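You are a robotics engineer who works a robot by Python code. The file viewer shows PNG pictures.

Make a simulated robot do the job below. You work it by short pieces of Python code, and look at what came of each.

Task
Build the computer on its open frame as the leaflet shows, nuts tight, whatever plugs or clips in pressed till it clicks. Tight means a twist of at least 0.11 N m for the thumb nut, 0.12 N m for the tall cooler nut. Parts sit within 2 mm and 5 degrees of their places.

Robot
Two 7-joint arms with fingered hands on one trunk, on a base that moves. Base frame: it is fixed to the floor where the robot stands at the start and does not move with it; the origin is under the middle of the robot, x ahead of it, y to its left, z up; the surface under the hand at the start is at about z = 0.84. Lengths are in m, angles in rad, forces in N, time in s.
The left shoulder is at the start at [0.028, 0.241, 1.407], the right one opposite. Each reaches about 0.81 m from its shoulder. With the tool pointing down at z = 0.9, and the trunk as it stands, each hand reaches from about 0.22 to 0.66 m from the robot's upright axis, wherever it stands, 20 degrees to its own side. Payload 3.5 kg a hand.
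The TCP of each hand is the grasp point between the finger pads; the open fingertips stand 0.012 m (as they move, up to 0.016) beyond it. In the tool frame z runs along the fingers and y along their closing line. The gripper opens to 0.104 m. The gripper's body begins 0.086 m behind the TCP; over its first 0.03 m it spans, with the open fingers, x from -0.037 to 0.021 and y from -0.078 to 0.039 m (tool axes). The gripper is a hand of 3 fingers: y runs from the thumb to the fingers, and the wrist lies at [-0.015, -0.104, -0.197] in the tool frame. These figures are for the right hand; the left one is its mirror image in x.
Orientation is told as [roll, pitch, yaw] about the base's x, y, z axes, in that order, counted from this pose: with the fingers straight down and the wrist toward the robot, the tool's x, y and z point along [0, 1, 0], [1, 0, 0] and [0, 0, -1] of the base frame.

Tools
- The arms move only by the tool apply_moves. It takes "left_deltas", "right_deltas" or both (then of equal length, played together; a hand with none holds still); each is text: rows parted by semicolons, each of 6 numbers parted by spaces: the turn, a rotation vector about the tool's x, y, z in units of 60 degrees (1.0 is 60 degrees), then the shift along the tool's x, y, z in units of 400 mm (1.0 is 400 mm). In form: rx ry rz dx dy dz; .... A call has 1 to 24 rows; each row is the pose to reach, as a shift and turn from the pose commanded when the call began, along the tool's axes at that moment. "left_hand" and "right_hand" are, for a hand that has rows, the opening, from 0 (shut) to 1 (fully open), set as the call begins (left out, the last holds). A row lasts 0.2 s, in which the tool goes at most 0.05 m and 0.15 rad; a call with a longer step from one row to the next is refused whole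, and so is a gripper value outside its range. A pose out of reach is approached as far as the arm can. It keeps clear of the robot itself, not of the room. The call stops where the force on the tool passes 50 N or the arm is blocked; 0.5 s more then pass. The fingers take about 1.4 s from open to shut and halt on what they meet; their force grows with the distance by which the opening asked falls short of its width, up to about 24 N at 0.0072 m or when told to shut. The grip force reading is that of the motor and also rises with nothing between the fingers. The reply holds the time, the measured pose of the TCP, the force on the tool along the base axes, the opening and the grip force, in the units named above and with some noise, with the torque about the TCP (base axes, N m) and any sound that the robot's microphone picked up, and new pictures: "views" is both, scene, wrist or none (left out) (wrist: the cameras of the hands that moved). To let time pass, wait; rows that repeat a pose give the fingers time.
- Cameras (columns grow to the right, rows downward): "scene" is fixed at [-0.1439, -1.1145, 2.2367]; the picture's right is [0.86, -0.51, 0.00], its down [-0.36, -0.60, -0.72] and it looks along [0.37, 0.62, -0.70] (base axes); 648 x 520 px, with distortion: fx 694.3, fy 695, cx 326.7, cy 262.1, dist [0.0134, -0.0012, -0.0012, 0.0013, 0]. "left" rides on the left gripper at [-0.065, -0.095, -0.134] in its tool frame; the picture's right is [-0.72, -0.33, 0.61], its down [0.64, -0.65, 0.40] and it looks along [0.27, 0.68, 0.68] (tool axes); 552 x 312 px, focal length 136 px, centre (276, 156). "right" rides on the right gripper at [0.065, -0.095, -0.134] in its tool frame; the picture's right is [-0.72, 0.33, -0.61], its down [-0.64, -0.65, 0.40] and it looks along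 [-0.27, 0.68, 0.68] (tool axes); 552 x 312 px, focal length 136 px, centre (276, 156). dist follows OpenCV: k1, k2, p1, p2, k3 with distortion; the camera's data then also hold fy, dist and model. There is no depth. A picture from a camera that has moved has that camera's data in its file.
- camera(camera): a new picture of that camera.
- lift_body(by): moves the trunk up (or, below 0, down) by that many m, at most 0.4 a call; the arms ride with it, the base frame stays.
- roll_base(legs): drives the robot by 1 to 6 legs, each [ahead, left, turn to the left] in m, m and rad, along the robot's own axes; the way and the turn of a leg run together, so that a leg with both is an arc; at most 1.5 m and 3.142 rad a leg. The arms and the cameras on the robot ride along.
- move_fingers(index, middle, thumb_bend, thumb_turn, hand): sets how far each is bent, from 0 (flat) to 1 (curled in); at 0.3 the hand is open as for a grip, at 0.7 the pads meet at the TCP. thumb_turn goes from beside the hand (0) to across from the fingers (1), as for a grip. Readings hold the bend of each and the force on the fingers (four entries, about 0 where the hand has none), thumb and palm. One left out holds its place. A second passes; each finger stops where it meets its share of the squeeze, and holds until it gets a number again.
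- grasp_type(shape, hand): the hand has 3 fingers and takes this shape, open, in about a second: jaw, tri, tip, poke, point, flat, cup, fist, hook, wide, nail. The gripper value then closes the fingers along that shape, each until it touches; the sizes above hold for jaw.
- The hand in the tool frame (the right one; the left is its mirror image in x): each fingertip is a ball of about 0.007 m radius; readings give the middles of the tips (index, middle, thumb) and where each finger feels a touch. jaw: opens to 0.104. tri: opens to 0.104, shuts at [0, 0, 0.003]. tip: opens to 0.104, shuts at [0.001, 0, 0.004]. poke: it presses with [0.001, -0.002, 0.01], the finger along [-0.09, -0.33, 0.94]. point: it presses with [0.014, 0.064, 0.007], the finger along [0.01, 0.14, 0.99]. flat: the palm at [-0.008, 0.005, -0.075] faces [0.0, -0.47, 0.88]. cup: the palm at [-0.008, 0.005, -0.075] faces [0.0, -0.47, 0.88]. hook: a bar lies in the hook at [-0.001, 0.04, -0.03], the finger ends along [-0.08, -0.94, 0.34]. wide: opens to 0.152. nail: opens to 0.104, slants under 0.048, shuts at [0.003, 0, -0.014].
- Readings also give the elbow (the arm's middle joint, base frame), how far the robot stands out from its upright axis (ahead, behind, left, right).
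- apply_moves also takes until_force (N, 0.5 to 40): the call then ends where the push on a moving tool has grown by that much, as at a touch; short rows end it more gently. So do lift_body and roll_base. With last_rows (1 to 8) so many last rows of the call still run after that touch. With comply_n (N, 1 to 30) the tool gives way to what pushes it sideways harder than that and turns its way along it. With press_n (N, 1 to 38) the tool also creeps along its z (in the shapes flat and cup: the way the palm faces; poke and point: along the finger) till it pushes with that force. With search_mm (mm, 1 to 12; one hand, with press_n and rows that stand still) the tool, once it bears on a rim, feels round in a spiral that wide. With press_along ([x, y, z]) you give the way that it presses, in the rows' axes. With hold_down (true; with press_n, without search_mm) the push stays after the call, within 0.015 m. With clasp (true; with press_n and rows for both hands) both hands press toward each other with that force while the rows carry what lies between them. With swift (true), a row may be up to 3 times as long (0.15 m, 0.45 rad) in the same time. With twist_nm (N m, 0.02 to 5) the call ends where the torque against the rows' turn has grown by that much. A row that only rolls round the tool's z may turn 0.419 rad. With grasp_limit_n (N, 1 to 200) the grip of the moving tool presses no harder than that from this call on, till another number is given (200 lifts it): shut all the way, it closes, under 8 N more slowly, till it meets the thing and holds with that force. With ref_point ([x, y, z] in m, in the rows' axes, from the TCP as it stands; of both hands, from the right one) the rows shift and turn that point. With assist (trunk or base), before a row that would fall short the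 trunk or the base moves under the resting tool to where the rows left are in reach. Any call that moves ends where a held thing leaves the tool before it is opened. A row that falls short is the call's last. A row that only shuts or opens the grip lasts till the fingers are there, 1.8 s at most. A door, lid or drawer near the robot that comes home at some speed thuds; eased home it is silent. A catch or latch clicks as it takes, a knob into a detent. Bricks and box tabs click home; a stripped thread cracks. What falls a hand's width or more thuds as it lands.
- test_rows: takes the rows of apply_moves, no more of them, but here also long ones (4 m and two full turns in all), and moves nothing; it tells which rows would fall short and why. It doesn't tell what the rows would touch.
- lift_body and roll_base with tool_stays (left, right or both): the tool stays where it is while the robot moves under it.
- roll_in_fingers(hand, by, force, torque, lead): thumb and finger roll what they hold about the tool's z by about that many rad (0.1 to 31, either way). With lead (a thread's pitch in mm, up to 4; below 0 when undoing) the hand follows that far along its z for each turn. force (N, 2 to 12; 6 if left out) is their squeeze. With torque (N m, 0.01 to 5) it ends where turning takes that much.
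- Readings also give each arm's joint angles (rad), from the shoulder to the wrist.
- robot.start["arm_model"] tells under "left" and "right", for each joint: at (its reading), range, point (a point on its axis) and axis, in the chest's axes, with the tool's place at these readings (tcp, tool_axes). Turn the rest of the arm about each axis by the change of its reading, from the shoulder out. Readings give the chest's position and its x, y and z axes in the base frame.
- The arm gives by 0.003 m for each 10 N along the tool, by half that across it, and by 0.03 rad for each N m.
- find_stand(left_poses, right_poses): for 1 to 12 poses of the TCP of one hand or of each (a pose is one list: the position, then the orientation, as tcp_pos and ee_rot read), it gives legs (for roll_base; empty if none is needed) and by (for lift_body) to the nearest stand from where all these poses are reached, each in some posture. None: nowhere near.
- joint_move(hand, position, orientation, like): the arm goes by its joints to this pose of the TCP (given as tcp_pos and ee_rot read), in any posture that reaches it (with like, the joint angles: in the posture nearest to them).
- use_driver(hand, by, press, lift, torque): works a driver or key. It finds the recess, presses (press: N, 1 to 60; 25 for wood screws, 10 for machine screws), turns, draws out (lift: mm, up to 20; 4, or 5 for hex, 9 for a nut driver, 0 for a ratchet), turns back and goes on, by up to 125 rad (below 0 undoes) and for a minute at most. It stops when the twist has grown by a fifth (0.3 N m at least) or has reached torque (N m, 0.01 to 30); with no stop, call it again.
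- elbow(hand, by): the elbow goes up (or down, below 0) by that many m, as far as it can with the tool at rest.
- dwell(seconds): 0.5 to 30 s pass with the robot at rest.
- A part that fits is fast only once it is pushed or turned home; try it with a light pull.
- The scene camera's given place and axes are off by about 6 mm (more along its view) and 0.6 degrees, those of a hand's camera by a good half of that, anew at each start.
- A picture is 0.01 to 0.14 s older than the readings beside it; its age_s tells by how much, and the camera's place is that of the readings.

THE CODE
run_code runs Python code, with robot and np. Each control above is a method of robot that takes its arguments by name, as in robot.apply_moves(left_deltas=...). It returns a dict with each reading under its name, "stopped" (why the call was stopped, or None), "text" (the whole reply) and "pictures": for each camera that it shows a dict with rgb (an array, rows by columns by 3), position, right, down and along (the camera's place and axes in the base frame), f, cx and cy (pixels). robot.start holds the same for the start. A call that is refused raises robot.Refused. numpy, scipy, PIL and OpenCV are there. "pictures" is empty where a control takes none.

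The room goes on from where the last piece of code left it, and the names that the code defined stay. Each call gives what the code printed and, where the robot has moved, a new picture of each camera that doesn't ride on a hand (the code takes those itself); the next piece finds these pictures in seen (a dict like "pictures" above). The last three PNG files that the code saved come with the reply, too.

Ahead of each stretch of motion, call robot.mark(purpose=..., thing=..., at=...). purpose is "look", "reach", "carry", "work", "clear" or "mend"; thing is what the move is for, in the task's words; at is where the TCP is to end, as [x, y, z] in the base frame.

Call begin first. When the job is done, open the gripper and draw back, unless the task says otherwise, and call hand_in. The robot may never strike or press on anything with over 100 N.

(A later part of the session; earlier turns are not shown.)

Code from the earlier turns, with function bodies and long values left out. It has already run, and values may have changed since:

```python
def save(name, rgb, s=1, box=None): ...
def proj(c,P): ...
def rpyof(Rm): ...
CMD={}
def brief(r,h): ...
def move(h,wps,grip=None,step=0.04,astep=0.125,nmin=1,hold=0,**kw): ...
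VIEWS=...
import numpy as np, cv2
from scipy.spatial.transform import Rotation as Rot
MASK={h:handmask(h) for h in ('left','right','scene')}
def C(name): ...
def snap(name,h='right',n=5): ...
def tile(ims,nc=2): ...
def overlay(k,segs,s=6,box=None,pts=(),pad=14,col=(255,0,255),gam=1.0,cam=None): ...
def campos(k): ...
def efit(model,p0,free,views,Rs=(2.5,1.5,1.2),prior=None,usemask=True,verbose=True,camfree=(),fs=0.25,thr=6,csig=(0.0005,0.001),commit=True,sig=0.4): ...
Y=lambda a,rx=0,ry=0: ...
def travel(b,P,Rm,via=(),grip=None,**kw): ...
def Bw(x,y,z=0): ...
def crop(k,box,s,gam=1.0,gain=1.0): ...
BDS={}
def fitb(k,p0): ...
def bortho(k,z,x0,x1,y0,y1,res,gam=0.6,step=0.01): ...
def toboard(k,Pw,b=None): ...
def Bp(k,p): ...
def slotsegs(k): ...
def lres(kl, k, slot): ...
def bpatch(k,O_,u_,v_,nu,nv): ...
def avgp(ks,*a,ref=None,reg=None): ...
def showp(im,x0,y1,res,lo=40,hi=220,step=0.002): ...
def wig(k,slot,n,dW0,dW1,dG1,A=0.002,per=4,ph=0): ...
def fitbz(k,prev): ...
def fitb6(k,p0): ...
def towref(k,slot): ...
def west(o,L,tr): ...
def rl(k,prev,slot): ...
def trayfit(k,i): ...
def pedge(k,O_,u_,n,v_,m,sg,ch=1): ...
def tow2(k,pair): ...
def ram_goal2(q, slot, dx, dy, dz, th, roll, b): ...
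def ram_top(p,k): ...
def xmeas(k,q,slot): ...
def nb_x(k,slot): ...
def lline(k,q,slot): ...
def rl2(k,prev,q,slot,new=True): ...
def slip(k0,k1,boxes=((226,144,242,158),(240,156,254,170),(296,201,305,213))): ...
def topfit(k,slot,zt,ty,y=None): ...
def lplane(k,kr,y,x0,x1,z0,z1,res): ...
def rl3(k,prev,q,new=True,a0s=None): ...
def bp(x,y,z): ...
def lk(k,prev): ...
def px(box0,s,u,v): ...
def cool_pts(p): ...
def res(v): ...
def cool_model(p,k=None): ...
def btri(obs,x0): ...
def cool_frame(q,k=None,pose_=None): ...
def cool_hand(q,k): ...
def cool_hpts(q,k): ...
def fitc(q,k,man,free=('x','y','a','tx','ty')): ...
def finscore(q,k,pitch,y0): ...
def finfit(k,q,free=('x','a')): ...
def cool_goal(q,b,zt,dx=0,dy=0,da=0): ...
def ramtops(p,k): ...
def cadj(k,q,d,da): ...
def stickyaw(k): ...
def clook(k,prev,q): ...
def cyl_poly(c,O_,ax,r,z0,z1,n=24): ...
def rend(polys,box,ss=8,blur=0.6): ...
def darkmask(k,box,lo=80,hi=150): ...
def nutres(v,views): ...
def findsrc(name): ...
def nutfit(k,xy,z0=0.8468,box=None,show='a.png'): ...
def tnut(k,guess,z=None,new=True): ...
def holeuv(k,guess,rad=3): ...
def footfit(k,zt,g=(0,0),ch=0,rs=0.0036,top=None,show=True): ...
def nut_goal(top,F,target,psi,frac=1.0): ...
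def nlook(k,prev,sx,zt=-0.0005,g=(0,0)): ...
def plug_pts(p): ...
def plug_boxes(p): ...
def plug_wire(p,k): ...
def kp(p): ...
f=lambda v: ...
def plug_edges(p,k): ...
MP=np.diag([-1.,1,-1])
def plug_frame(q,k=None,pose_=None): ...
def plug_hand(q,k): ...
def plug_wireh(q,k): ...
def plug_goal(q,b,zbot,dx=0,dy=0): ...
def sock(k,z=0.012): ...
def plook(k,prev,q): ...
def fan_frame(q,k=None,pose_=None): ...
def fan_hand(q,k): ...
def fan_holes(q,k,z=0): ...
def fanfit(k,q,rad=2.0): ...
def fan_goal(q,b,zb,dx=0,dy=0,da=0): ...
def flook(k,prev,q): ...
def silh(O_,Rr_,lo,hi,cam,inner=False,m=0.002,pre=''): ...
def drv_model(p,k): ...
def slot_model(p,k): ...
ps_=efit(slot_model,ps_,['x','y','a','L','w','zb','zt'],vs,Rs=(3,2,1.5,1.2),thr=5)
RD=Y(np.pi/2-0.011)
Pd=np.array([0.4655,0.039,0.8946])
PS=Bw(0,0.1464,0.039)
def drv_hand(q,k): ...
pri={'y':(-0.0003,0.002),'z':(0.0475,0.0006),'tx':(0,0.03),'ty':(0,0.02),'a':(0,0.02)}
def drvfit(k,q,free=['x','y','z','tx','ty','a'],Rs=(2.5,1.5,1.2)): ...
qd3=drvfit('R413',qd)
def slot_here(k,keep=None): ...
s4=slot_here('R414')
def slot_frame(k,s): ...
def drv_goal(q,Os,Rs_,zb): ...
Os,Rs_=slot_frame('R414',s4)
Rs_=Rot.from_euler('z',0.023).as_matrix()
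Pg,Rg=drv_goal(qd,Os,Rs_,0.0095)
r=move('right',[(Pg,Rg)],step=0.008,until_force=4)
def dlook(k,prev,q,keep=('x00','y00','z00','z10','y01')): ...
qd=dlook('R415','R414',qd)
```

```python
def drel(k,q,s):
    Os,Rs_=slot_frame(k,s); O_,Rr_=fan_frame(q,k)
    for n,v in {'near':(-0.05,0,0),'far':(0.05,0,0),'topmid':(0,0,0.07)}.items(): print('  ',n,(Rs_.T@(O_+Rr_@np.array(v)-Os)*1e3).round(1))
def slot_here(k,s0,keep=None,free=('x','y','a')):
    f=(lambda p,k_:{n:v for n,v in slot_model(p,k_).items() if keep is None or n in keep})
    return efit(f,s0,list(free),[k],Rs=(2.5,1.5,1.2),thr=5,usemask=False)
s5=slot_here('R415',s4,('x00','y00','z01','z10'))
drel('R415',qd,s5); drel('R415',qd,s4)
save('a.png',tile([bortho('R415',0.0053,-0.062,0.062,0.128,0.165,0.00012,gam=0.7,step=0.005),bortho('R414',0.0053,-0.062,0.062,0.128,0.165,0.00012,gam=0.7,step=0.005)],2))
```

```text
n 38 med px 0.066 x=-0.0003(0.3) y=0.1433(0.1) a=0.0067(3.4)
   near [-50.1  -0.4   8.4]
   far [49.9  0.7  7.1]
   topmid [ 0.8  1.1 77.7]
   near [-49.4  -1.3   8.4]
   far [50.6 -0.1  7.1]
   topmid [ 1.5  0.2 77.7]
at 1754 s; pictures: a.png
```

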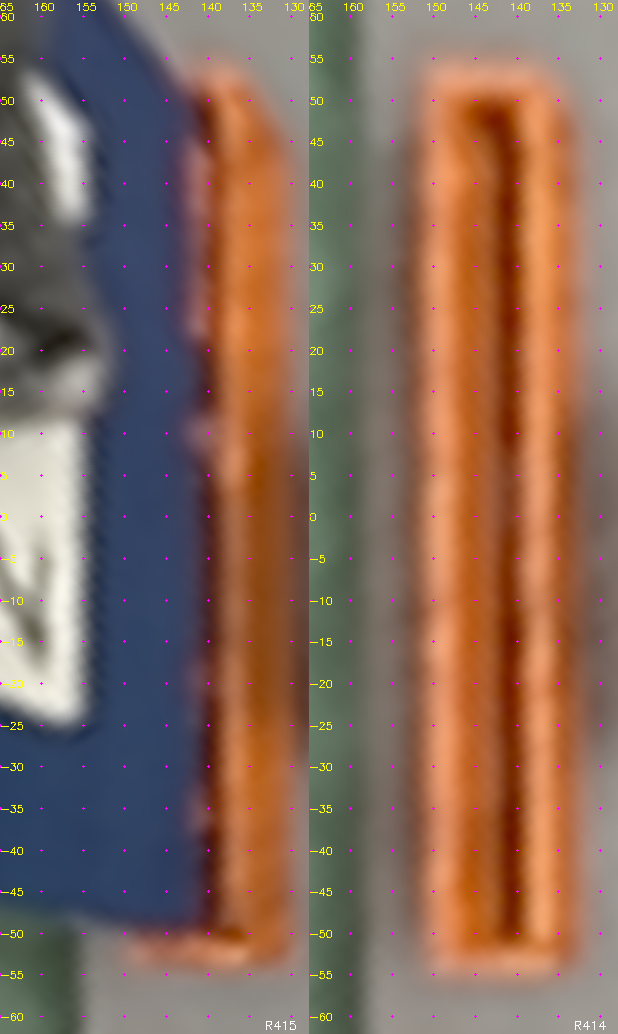

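```python
Pc,Rc=CMD['right']; Rn=Rot.from_euler('z',-0.007).as_matrix()@Rot.from_euler('y',-0.005).as_matrix()@Rc; Pn=Pc+np.array([-0.0002,-0.0002,0])
r=move('right',[(Pn+np.array([0,0,-0.001]),Rn),(Pn+np.array([0,0,-0.021]),Rn)],step=0.002,until_force=3.5)
qd=dlook('R416','R415',qd); s6=slot_here('R416',s5,('x00','y00','z01','z10'),('x','y')); drel('R416',qd,s6)
```

```text
t 1755.8 stop: stopped in row 6 (right hand): the force on the tool changed by as much as was asked; the commanded pose now lies on the row's line, as far along as the tool got | P [0.5935 0.7444 0.9134] rpy [-0.004 -0.009  1.584] F [2.1, 0.0, 0.5] T [0.06, 0.03, -0.03] w 0.0054 gf 18.3 [10.1, 6.8, 0.1, 0.1, 16.2, 0.0]
    right_touch : [[0.0067, 0.0027, 0.0034], [-0.0101, 0.003, 0.003], [-0.0002, -0.0046, 0.0018]]
    right joints allow a turn about the tool's z of : [3.142, -0.698]
    stopped in row 6 (right hand) : the force on the tool changed by as much as was asked; the commanded pose now lies on the row's line, as far along as the tool got
n 62 med px 0.076 x=-0.0009(0.3) y=0.0002(0.2) z=0.0475(0.4) tx=0.0009(3.3) ty=0.0104(6.1) a=-0.0127(4.4)
n 39 med px 0.053 x=0.0004(0.3) y=0.1424(0.1)
   near [-49.9   0.5   2.2]
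   far [50.1  0.5  1.5]
   topmid [ 0.6  0.  71.8]
at 1756 s; pictures: scene, a.png
```

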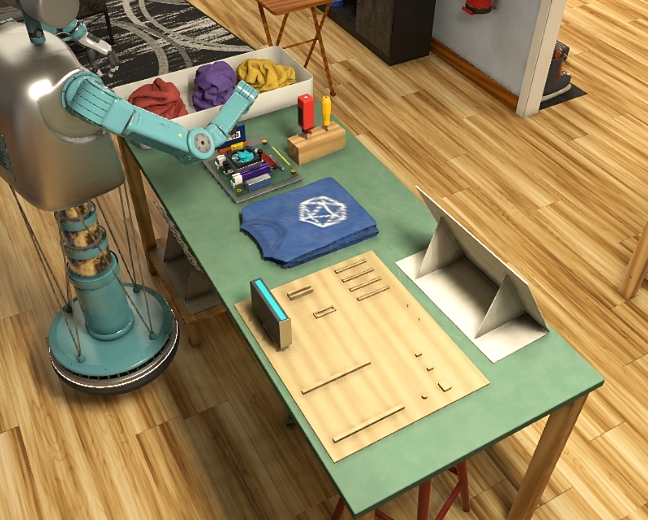

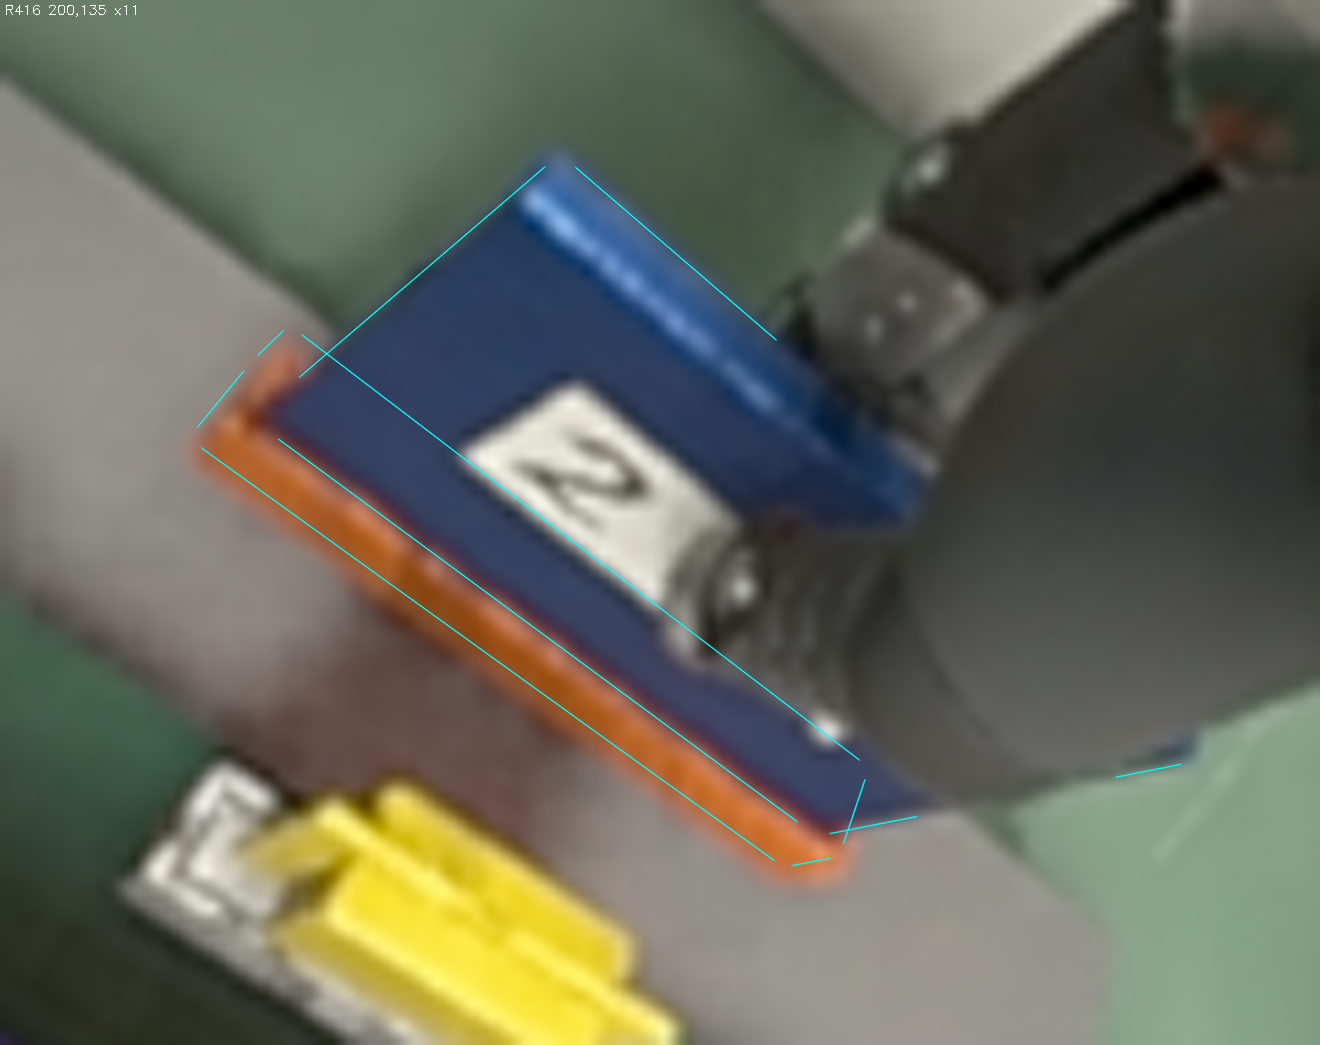

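```python
Pc,Rc=CMD['right']; Pn=Pc+np.array([0.0008,0.0002,0])
r=move('right',[(Pn+np.array([0,0,-0.001]),Rc),(Pn+np.array([0,0,-0.016]),Rc)],step=0.002,until_force=6)
def dlook2(k,prev,q,s):
    snap(k); BDS[k]=dict(BDS[prev]); q=efit(lambda q_,k_:{n:v for n,v in drv_hand(q_,k_).items() if n!='bot'},q,['x','z','tx','ty'],[k],Rs=(2.5,1.5,1.2),thr=5,usemask=False,prior=pri)
    s=slot_here(k,s,('x00','y00','z01','z10'),('x','y')); drel(k,q,s)
    save('a.png',overlay(k,{**drv_hand(q,k),**slot_model(s,k)},9,box=(200,135,320,230),gam=0.7,col=(0,255,255))); return q,s
qd,s6=dlook2('R417','R416',qd,s6)
```

```text
t 1758.3 stop: stopped in row 9 (right hand): the force on the tool changed by as much as was asked; the commanded pose now lies on the row's line, as far along as the tool got | P [0.5947 0.7457 0.9007] rpy [-0.004 -0.007  1.585] F [0.8, -0.6, 1.6] T [0.02, -0.01, 0.04] w 0.0053 gf 17.5 [9.7, 6.4, 0.1, 0.0, 15.7, 0.0]
    right_touch : [[0.0064, 0.0012, 0.0033], [-0.0102, 0.0031, 0.0021], [0.0007, -0.0051, 0.0021]]
    right joints allow a turn about the tool's z of : [3.142, -0.524]
    stopped in row 9 (right hand) : the force on the tool changed by as much as was asked; the commanded pose now lies on the row's line, as far along as the tool got
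n 33 med px 0.084 x=-0.0003(0.3) z=0.0473(0.4) tx=-0.0015(4.7) ty=0.0121(7.2)
n 40 med px 0.101 x=0.0013(0.3) y=0.1430(0.1)
   near [-50.7   0.6  -8.7]
   far [49.3  0.6 -9.5]
   topmid [-0.1 -0.  60.9]
at 1758 s; pictures: scene, a.png
```

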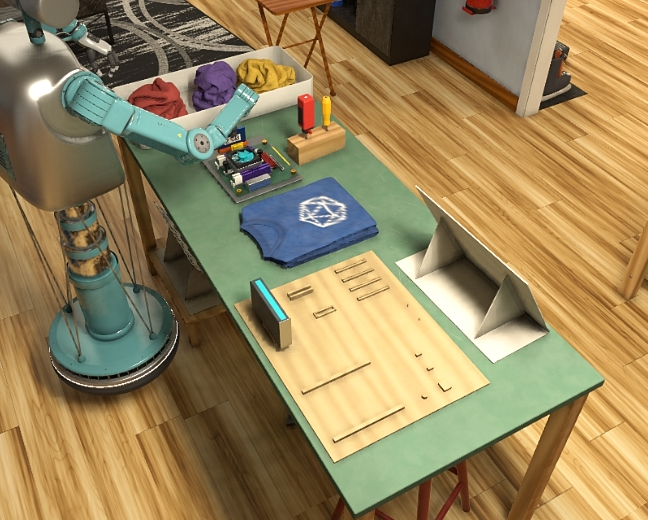

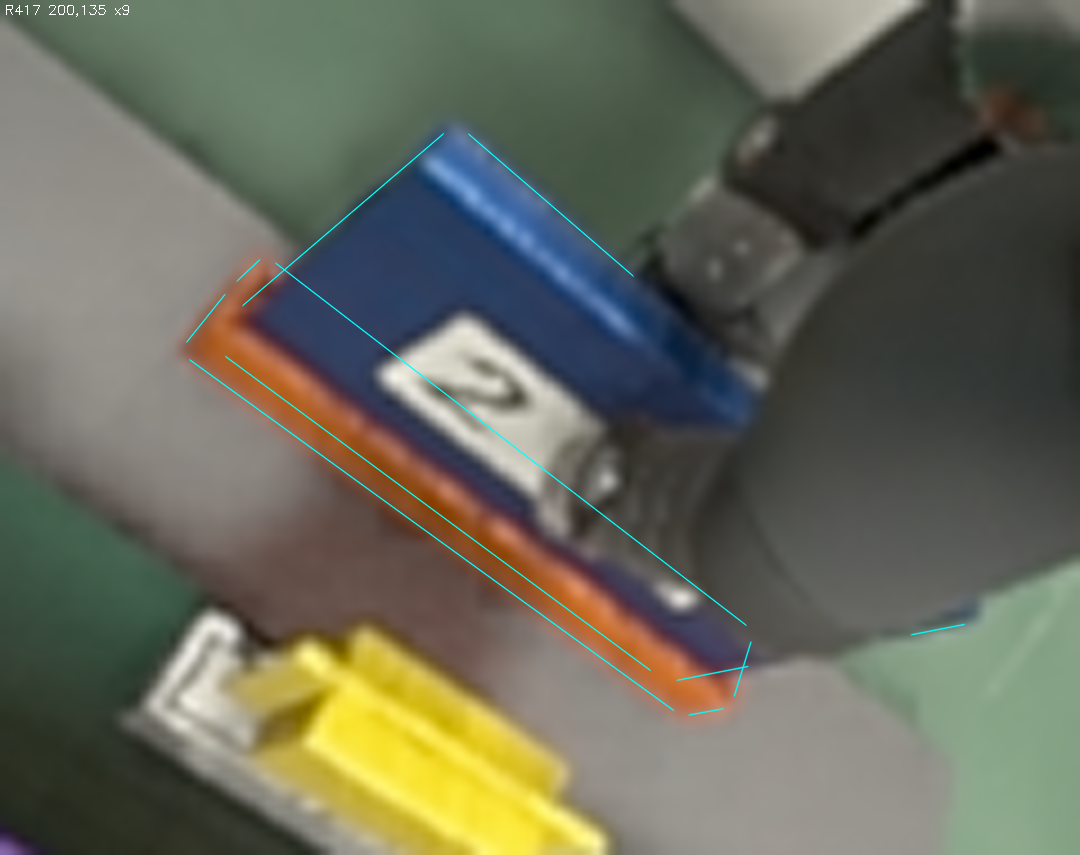

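```python
robot.mark(purpose="work",thing="drive",at=[0.5947,0.7457,0.8995])
Pc,Rc=CMD['right']
r=move('right',[(Pc+np.array([0,0,-0.016]),Rc)],step=0.002,until_force=17,grasp_limit_n=23)
qd,s6=dlook2('R418','R417',qd,s6)
```

```text
t 1760.3 stop: stopped in row 7 (right hand): the force on the tool changed by as much as was asked; the commanded pose now lies on the row's line, as far along as the tool got | P [0.5938 0.7477 0.8995] rpy [-0.004 -0.01   1.586] F [-1.9, 0.5, 2.5] T [0.01, 0.02, 0.07] w 0.0041 gf 23.2 [14.8, 7.6, 0.1, 0.1, 22.0, 0.1]
    right_touch : [[0.001, 0.0017, 0.0027], [-0.0122, 0.0018, 0.0025], [-0.0006, -0.0049, 0.0017]]
    right joints allow a turn about the tool's z of : [3.142, -0.524]
    stopped in row 7 (right hand) : the force on the tool changed by as much as was asked; the commanded pose now lies on the row's line, as far along as the tool got
n 31 med px 0.128 x=-0.0023(0.3) z=0.0471(0.5) tx=0.0101(5.7) ty=0.0099(6.4)
n 40 med px 0.077 x=-0.0004(0.3) y=0.1436(0.1)
   near [-48.6   1.6 -10.7]
   far [ 51.4   1.7 -11.3]
   topmid [ 1.9  1.7 59. ]
at 1760 s; pictures: scene, a.png
```

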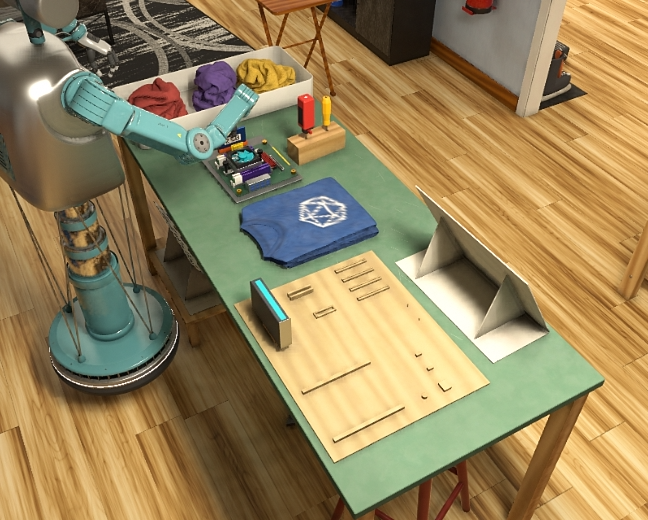

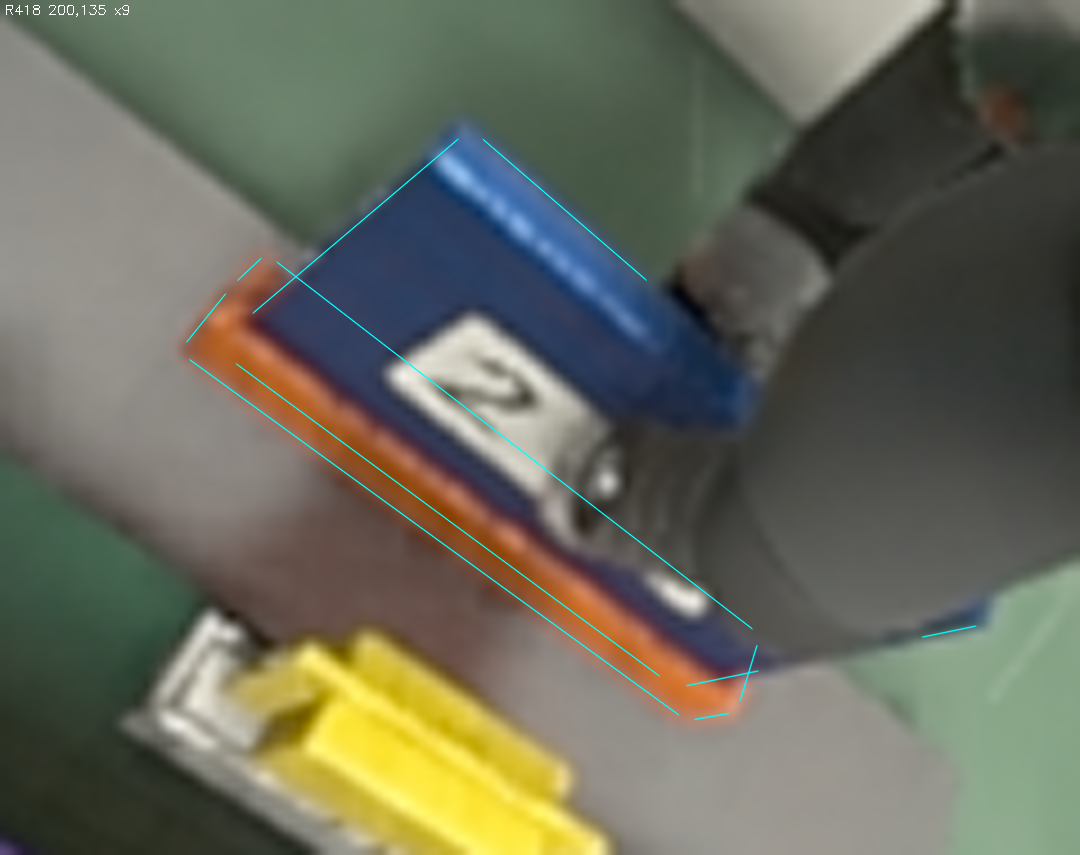

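```python
Pc,Rc=CMD['right']; print(Pc)
Pn=Pc+np.array([-0.0012,-0.0006,0])
r=move('right',[(Pn+np.array([0,0,-0.0005]),Rc),(Pn+np.array([0,0,-0.026]),Rc)],step=0.002,until_force=28)
print(r['right_fingertips'])
qd,s6=dlook2('R419','R418',qd,s6)
```

```text
[0.5938 0.7477 0.8995]
t 1763.4 stop: None | P [0.5952 0.747  0.8841] rpy [-0.012 -0.019  1.579] F [-0.9, -1.6, 23.6] T [-0.04, -0.03, 0.08] w 0.005 gf 23.1 [16.6, 8.1, 0.0, 0.1, 26.4, 0.0]
    right_touch : [[0.0013, 0.0021, 0.0036], [-0.0122, 0.0019, 0.0023], [-0.0005, -0.0048, 0.0016]]
    right joints allow a turn about the tool's z of : [2.967, -0.524]
[[0.0022, 0.0063, 0.0034], [-0.0125, 0.007, 0.0033], [-0.0005, -0.0089, 0.0023]]
n 20 med px 0.182 x=-0.0011(0.3) z=0.0475(0.5) tx=-0.0061(6.9) ty=0.0029(7.8)
n 42 med px 0.108 x=0.0006(0.2) y=0.1427(0.1)
   near [-48.5   2.6 -26.6]
   far [ 51.5   2.1 -25.7]
   topmid [ 0.9  0.7 43.9]
at 1763 s; pictures: scene, a.png
```

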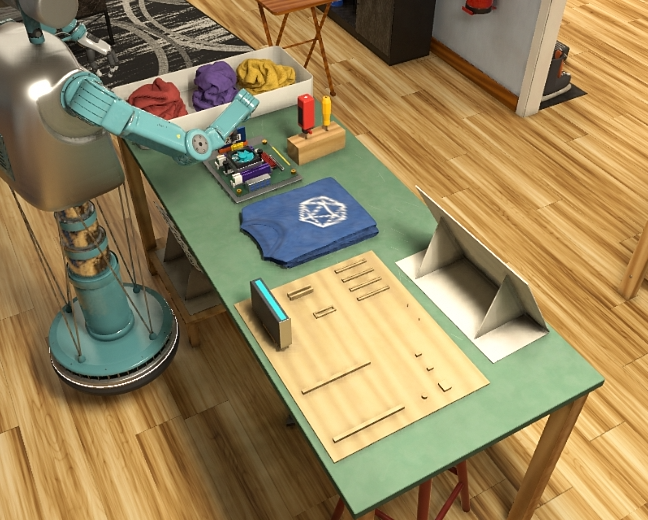

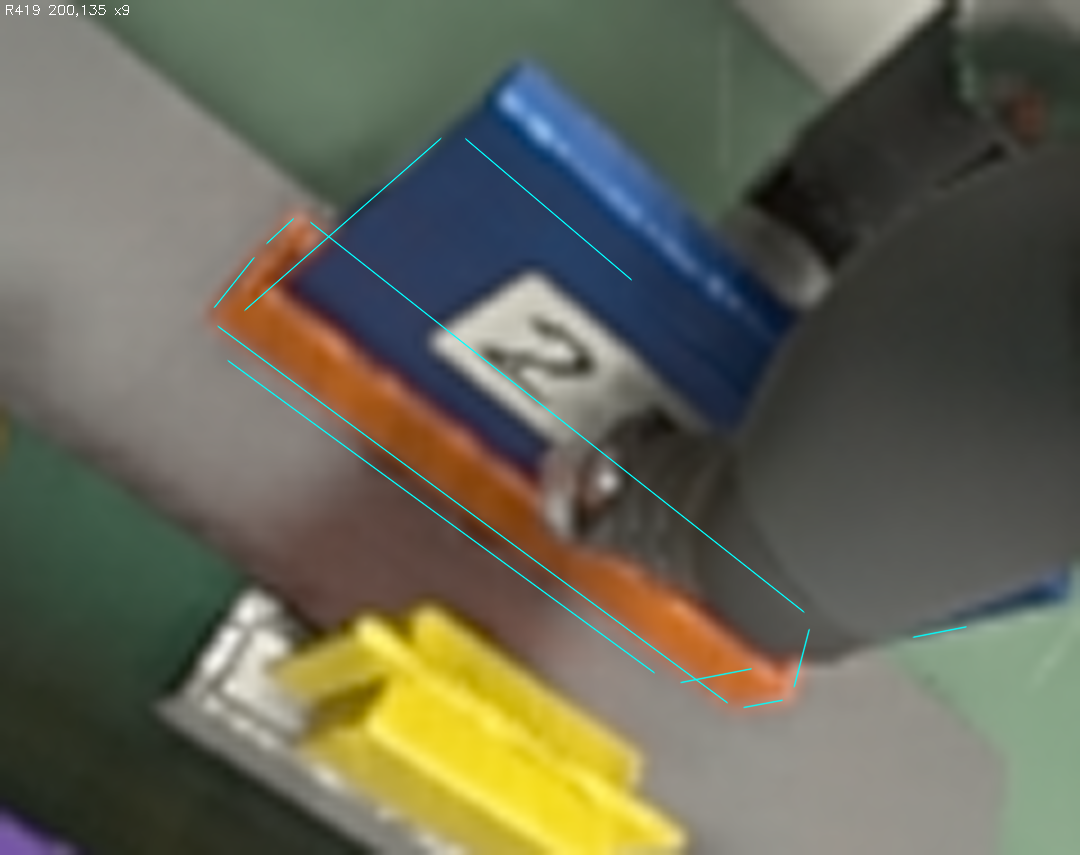

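```python
Pc,Rc=CMD['right']; Pn=np.array([Pc[0],Pc[1],0.8835])
r=move('right',[(Pn,Rc)],step=0.005,hold=1)
snap('R420'); BDS['R420']=dict(BDS['R419'])
s7=slot_here('R420',s6,('x00','y00','z01','z10'),('x','y'))
def drv_in(p,k):
    Os,Rs_=slot_frame(k,SL[k]); O_=Os+Rs_@np.array([p['x'],p['y'],p['z']]); Rr_=Rs_@Rot.from_euler('xyz',[p['tx'],p['ty'],p['a']]).as_matrix(); W=lambda *v:O_+Rr_@np.array(v); L=0.0495; w=0.0035; H=0.07
    return {'near':(W(-L,w,0.022),W(-L,w,H-0.003)),'top':(W(-L+0.002,w,H),W(-0.022,w,H)),'far2':(W(L,-w,H-0.012),W(L,-w,H-0.002))}
SL={'R420':s7,'R419':s6,'R418':slot_here('R418',s6,('x00','y00','z01','z10'),('x','y')),'R417':slot_here('R417',s6,('x00','y00','z01','z10'),('x','y'))}
ims=[]
for k in ['R417','R418','R419','R420']:
    p=efit(drv_in,dict(x=0,y=0,z=-0.009,tx=0,ty=0,a=0),['x','y','z','tx','ty'],[k],Rs=(3,2,1.2),thr=5,usemask=False,prior={'y':(0,0.0004),'tx':(0,0.02),'ty':(0,0.004)})
    ims.append(overlay(k,{**drv_in(p,k),**slot_model(SL[k],k)},6,box=(205,130,335,230),gam=0.7,col=(0,255,255)))
save('a.png',tile(ims,2))
```

```text
t 1764.2 stop: None | P [0.594  0.7463 0.8852] rpy [-0.006 -0.014  1.58 ] F [1.2, 1.6, 7.9] T [0.03, -0.05, 0.05] w 0.0045 gf 22.7 [16.1, 7.6, 0.0, 0.0, 21.8, 0.1]
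    right_touch : [[0.0009, 0.0019, 0.0029], [-0.0125, 0.0034, 0.0028], [0.0004, -0.0057, 0.0022]]
    right joints allow a turn about the tool's z of : [3.142, -0.524]
n 41 med px 0.073 x=-0.0001(0.2) y=0.1435(0.1)
n 40 med px 0.077 x=-0.0004(0.3) y=0.1436(0.1)
n 40 med px 0.101 x=0.0013(0.3) y=0.1430(0.1)
n 25 med px 0.09 x=-0.0006(0.2) y=-0.0000(0.3) z=-0.0083(0.5) tx=0.0048(7.4) ty=-0.0001(3.4)
n 25 med px 0.089 x=0.0011(0.2) y=0.0001(0.3) z=-0.0097(0.5) tx=-0.0102(7.3) ty=0.0002(3.4)
n 28 med px 0.123 x=0.0004(0.3) y=0.0001(0.3) z=-0.0096(0.4) tx=-0.0084(7.2) ty=0.0008(3.4)
n 26 med px 0.067 x=0.0012(0.2) y=0.0001(0.3) z=-0.0094(0.4) tx=-0.0091(7.0) ty=-0.0000(3.3)
at 1764 s; pictures: scene, a.png
```

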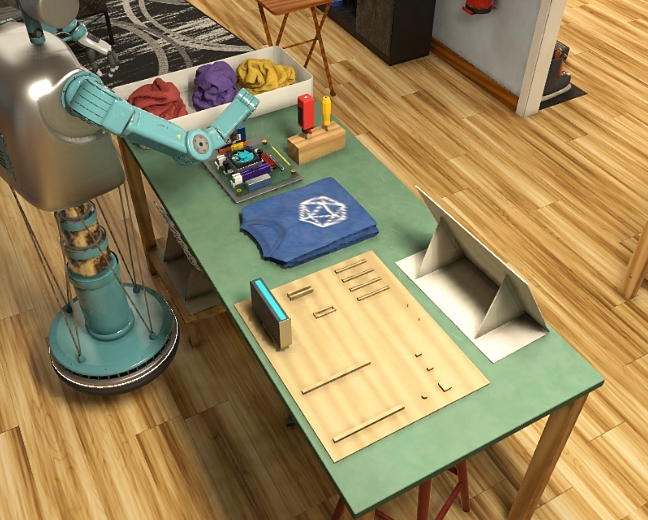

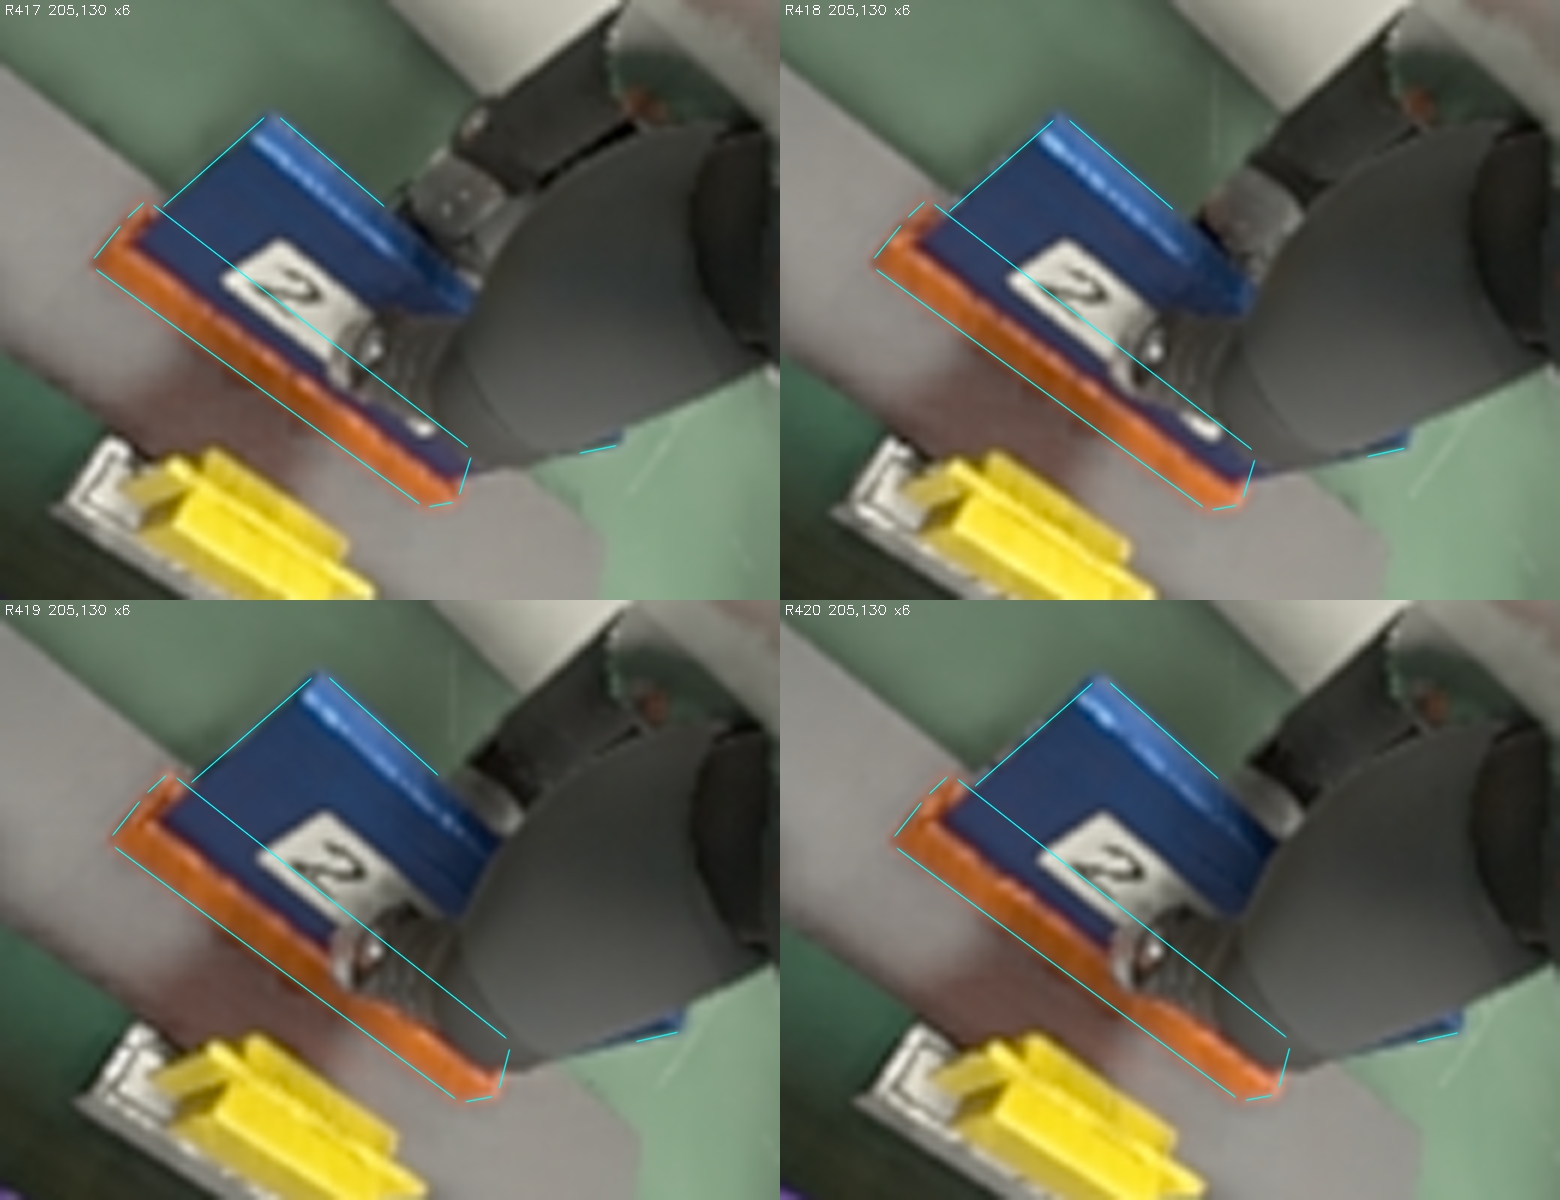

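```python
out=[]
cor=np.array([[x,y,z] for x in (0.325,0.365) for y in (-0.12,0.052) for z in (0.845,0.965)])
for k,(h,c) in VIEWS.items():
    if h=='scene': continue
    try:
        cc=C(k); o=np.array(cc['position'])
        if ((cor-o)@np.array(cc['along'])).min()>0.02:
            uv=proj(cc,cor); ins=((uv[:,0]>0)&(uv[:,0]<552)&(uv[:,1]>0)&(uv[:,1]<312))
            M=VIEWS[k][1].get('mask',MASK[h]); free=sum(1 for u,i in zip(uv,ins) if i and M[int(u[1]),int(u[0])]==0)
            if free>=6: out.append((-round(float(np.ptp(uv,axis=0).prod())**0.5),k,free,o.round(2).tolist()))
    except Exception as e: pass
out=sorted(out); print(out[:40])
sel=[];
for a,k,f,o in out:
    if all(np.linalg.norm(np.array(o)-np.array(o2))>0.05 for _,o2 in sel): sel.append((k,o))
print(sel[:12])
save('a.png',tile([overlay(k,{},440,pts=list(cor),pad=4,gam=0.6) for k,o in sel[:12]],4))
```

```text
[(-420, 'R394', 6, [0.42, -0.14, 1.02]), (-414, 'R393', 6, [0.42, -0.14, 1.02]), (-269, 'R395', 7, [0.42, -0.14, 1.04]), (-255, 'R185', 6, [0.35, -0.1, 1.03]), (-251, 'R392', 7, [0.43, -0.15, 1.04]), (-228, 'R188', 8, [0.35, -0.12, 1.01]), (-191, 'R204', 6, [0.38, -0.2, 0.98]), (-172, 'R203', 6, [0.38, -0.2, 0.99]), (-163, 'R205', 6, [0.38, -0.2, 0.99]), (-163, 'R206', 6, [0.36, -0.18, 1.0]), (-158, 'R29', 7, [0.35, -0.18, 1.0]), (-157, 'R28', 7, [0.35, -0.19, 1.0]), (-154, 'R197', 7, [0.39, -0.18, 1.0]), (-142, 'R30', 7, [0.35, -0.18, 1.02]), (-141, 'R194', 8, [0.39, -0.22, 0.98]), (-140, 'R200', 7, [0.4, -0.22, 0.98]), (-139, 'R196', 7, [0.39, -0.2, 1.0]), (-139, 'R199', 7, [0.4, -0.22, 0.98]), (-139, 'R27', 7, [0.35, -0.19, 1.02]), (-137, 'L00', 8, [0.26, 0.14, 1.24]), (-130, 'R192', 7, [0.39, -0.23, 0.98]), (-130, 'R193', 8, [0.39, -0.23, 0.98]), (-130, 'R198', 7, [0.4, -0.22, 0.98]), (-123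, 'R195', 8, [0.4, -0.22, 1.0]), (-116, 'R191', 8, [0.39, -0.23, 1.0]), (-116, 'R201', 7, [0.4, -0.22, 1.01]), (-110, 'R202', 8, [0.38, -0.2, 1.05]), (-102, 'R401', 6, [0.51, -0.32, 1.09]), (-97, 'R190', 7, [0.4, -0.23, 1.03]), (-96, 'R26', 8, [0.34, -0.18, 1.14]), (-95, 'R00', 8, [0.33, -0.04, 1.3]), (-84, 'R5', 8, [0.31, -0.36, 1.24]), (-78, 'V10', 6, [1.05, -0.28, 0.98]), (-58, 'L10', 6, [0.14, -0.17, 1.24]), (-58, 'L5', 6, [0.14, -0.17, 1.24]), (-58, 'L6', 6, [0.14, -0.17, 1.24]), (-58, 'L9', 6, [0.14, -0.17, 1.24]), (-57, 'V9', 8, [1.04, -0.39, 1.01]), (-53, 'R11', 8, [0.33, -0.52, 1.02]), (-53, 'R3', 6, [1.21, -0.24, 1.24])]
[('R394', [0.42, -0.14, 1.02]), ('R185', [0.35, -0.1, 1.03]), ('R204', [0.38, -0.2, 0.98]), ('R30', [0.35, -0.18, 1.02]), ('L00', [0.26, 0.14, 1.24]), ('R401', [0.51, -0.32, 1.09]), ('R190', [0.4, -0.23, 1.03]), ('R26', [0.34, -0.18, 1.14]), ('R00', [0.33, -0.04, 1.3]), ('R5', [0.31, -0.36, 1.24]), ('V10', [1.05, -0.28, 0.98]), ('L10', [0.14, -0.17, 1.24])]
at 1764 s; pictures: a.png
```

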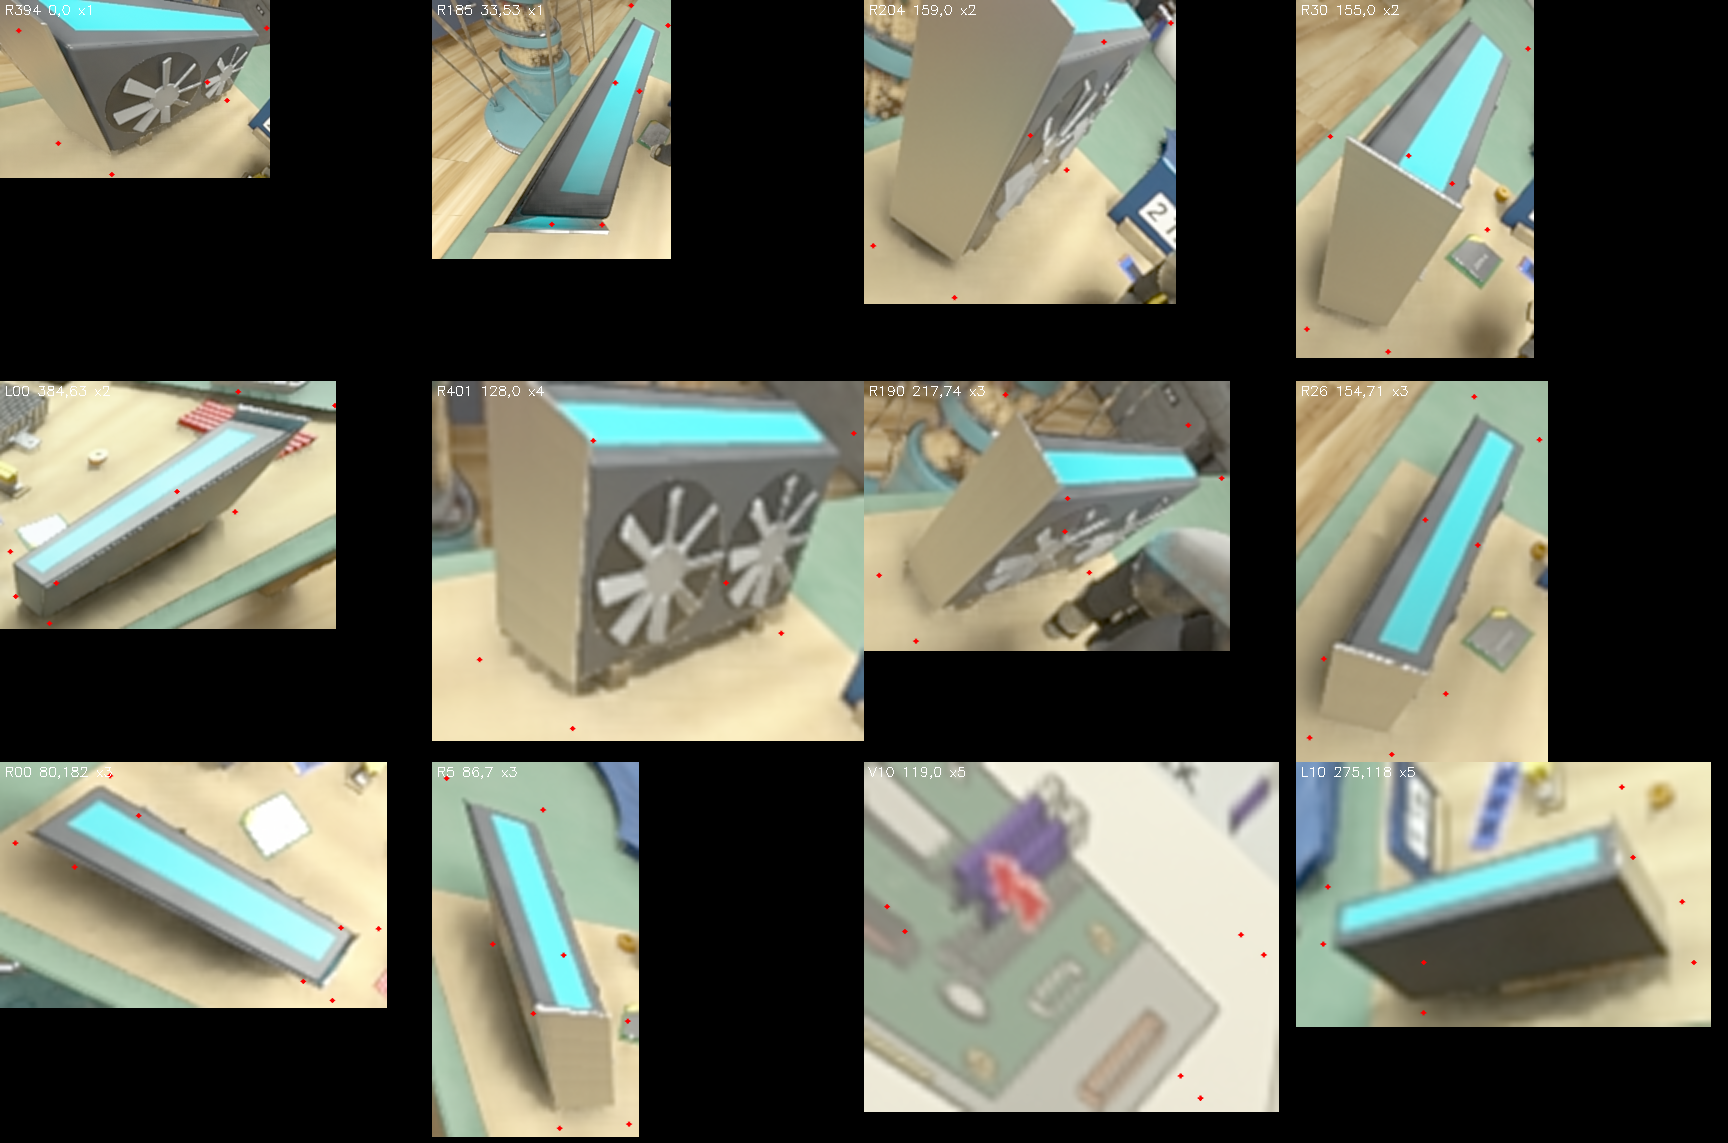

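```python
low=np.array([[x,y,z] for x in (0.32,0.365) for y in (-0.12,0.052) for z in (0.845,0.875)])
ims=[]
for k in ['L00','L10','R394','R392','R401','R204','R29','R11']:
    c=C(k); uv=proj(c,low); box=(max(0,int(uv[:,0].min()-4)),max(0,int(uv[:,1].min()-4)),min(552,int(uv[:,0].max()+4)),min(312,int(uv[:,1].max()+4)))
    s=max(1,int(min(900/(box[2]-box[0]),450/(box[3]-box[1])))); ims.append(crop(k,box,s,0.6))
save('a.png',tile(ims,3))
cand=[]
for k in BDS:
    if k in VIEWS and VIEWS[k][0]=='right' and k[1:].isdigit():
        try:
            cp=toboard(k,campos(k)); Pw=np.array([Bp(k,(0.076,y,0.008)) for y in (-0.075,-0.025,0.025)]); cc=C(k)
            if ((Pw-np.array(cc['position']))@np.array(cc['along'])).min()<0.02: continue
            uv=proj(cc,Pw)
            if (uv>3).all() and (uv[:,0]<549).all() and (uv[:,1]<309).all():
                M=VIEWS[k][1].get('mask',MASK['right'])
                if all(M[int(u[1]),int(u[0])]==0 for u in uv): cand.append((-float(np.linalg.norm(uv[0]-uv[2]).round(1)),k,(cp*1e3).round(0).tolist()))
        except Exception as e: pass
cand=sorted(cand); sel=[]
for a,k,o in cand:
    if all(np.linalg.norm(np.array(o)-np.array(o2))>25 for _,o2 in sel): sel.append((k,o))
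print(sel[:12])
save('b.png',tile([overlay(k,{},440,pts=[Bp(k,(x,y,0.008)) for x in (0.066,0.086) for y in (-0.08,0.032)],pad=8,gam=0.6) for k,o in sel[:12]],4))
```

```text
[('R41', [14.0, -23.0, 150.0]), ('R380', [-152.0, -91.0, 194.0]), ('R375', [-156.0, -74.0, 257.0]), ('R343', [-132.0, -98.0, 228.0]), ('R147', [1.0, -156.0, 163.0]), ('R149', [-51.0, -150.0, 236.0])]
at 1764 s; pictures: b.png
```

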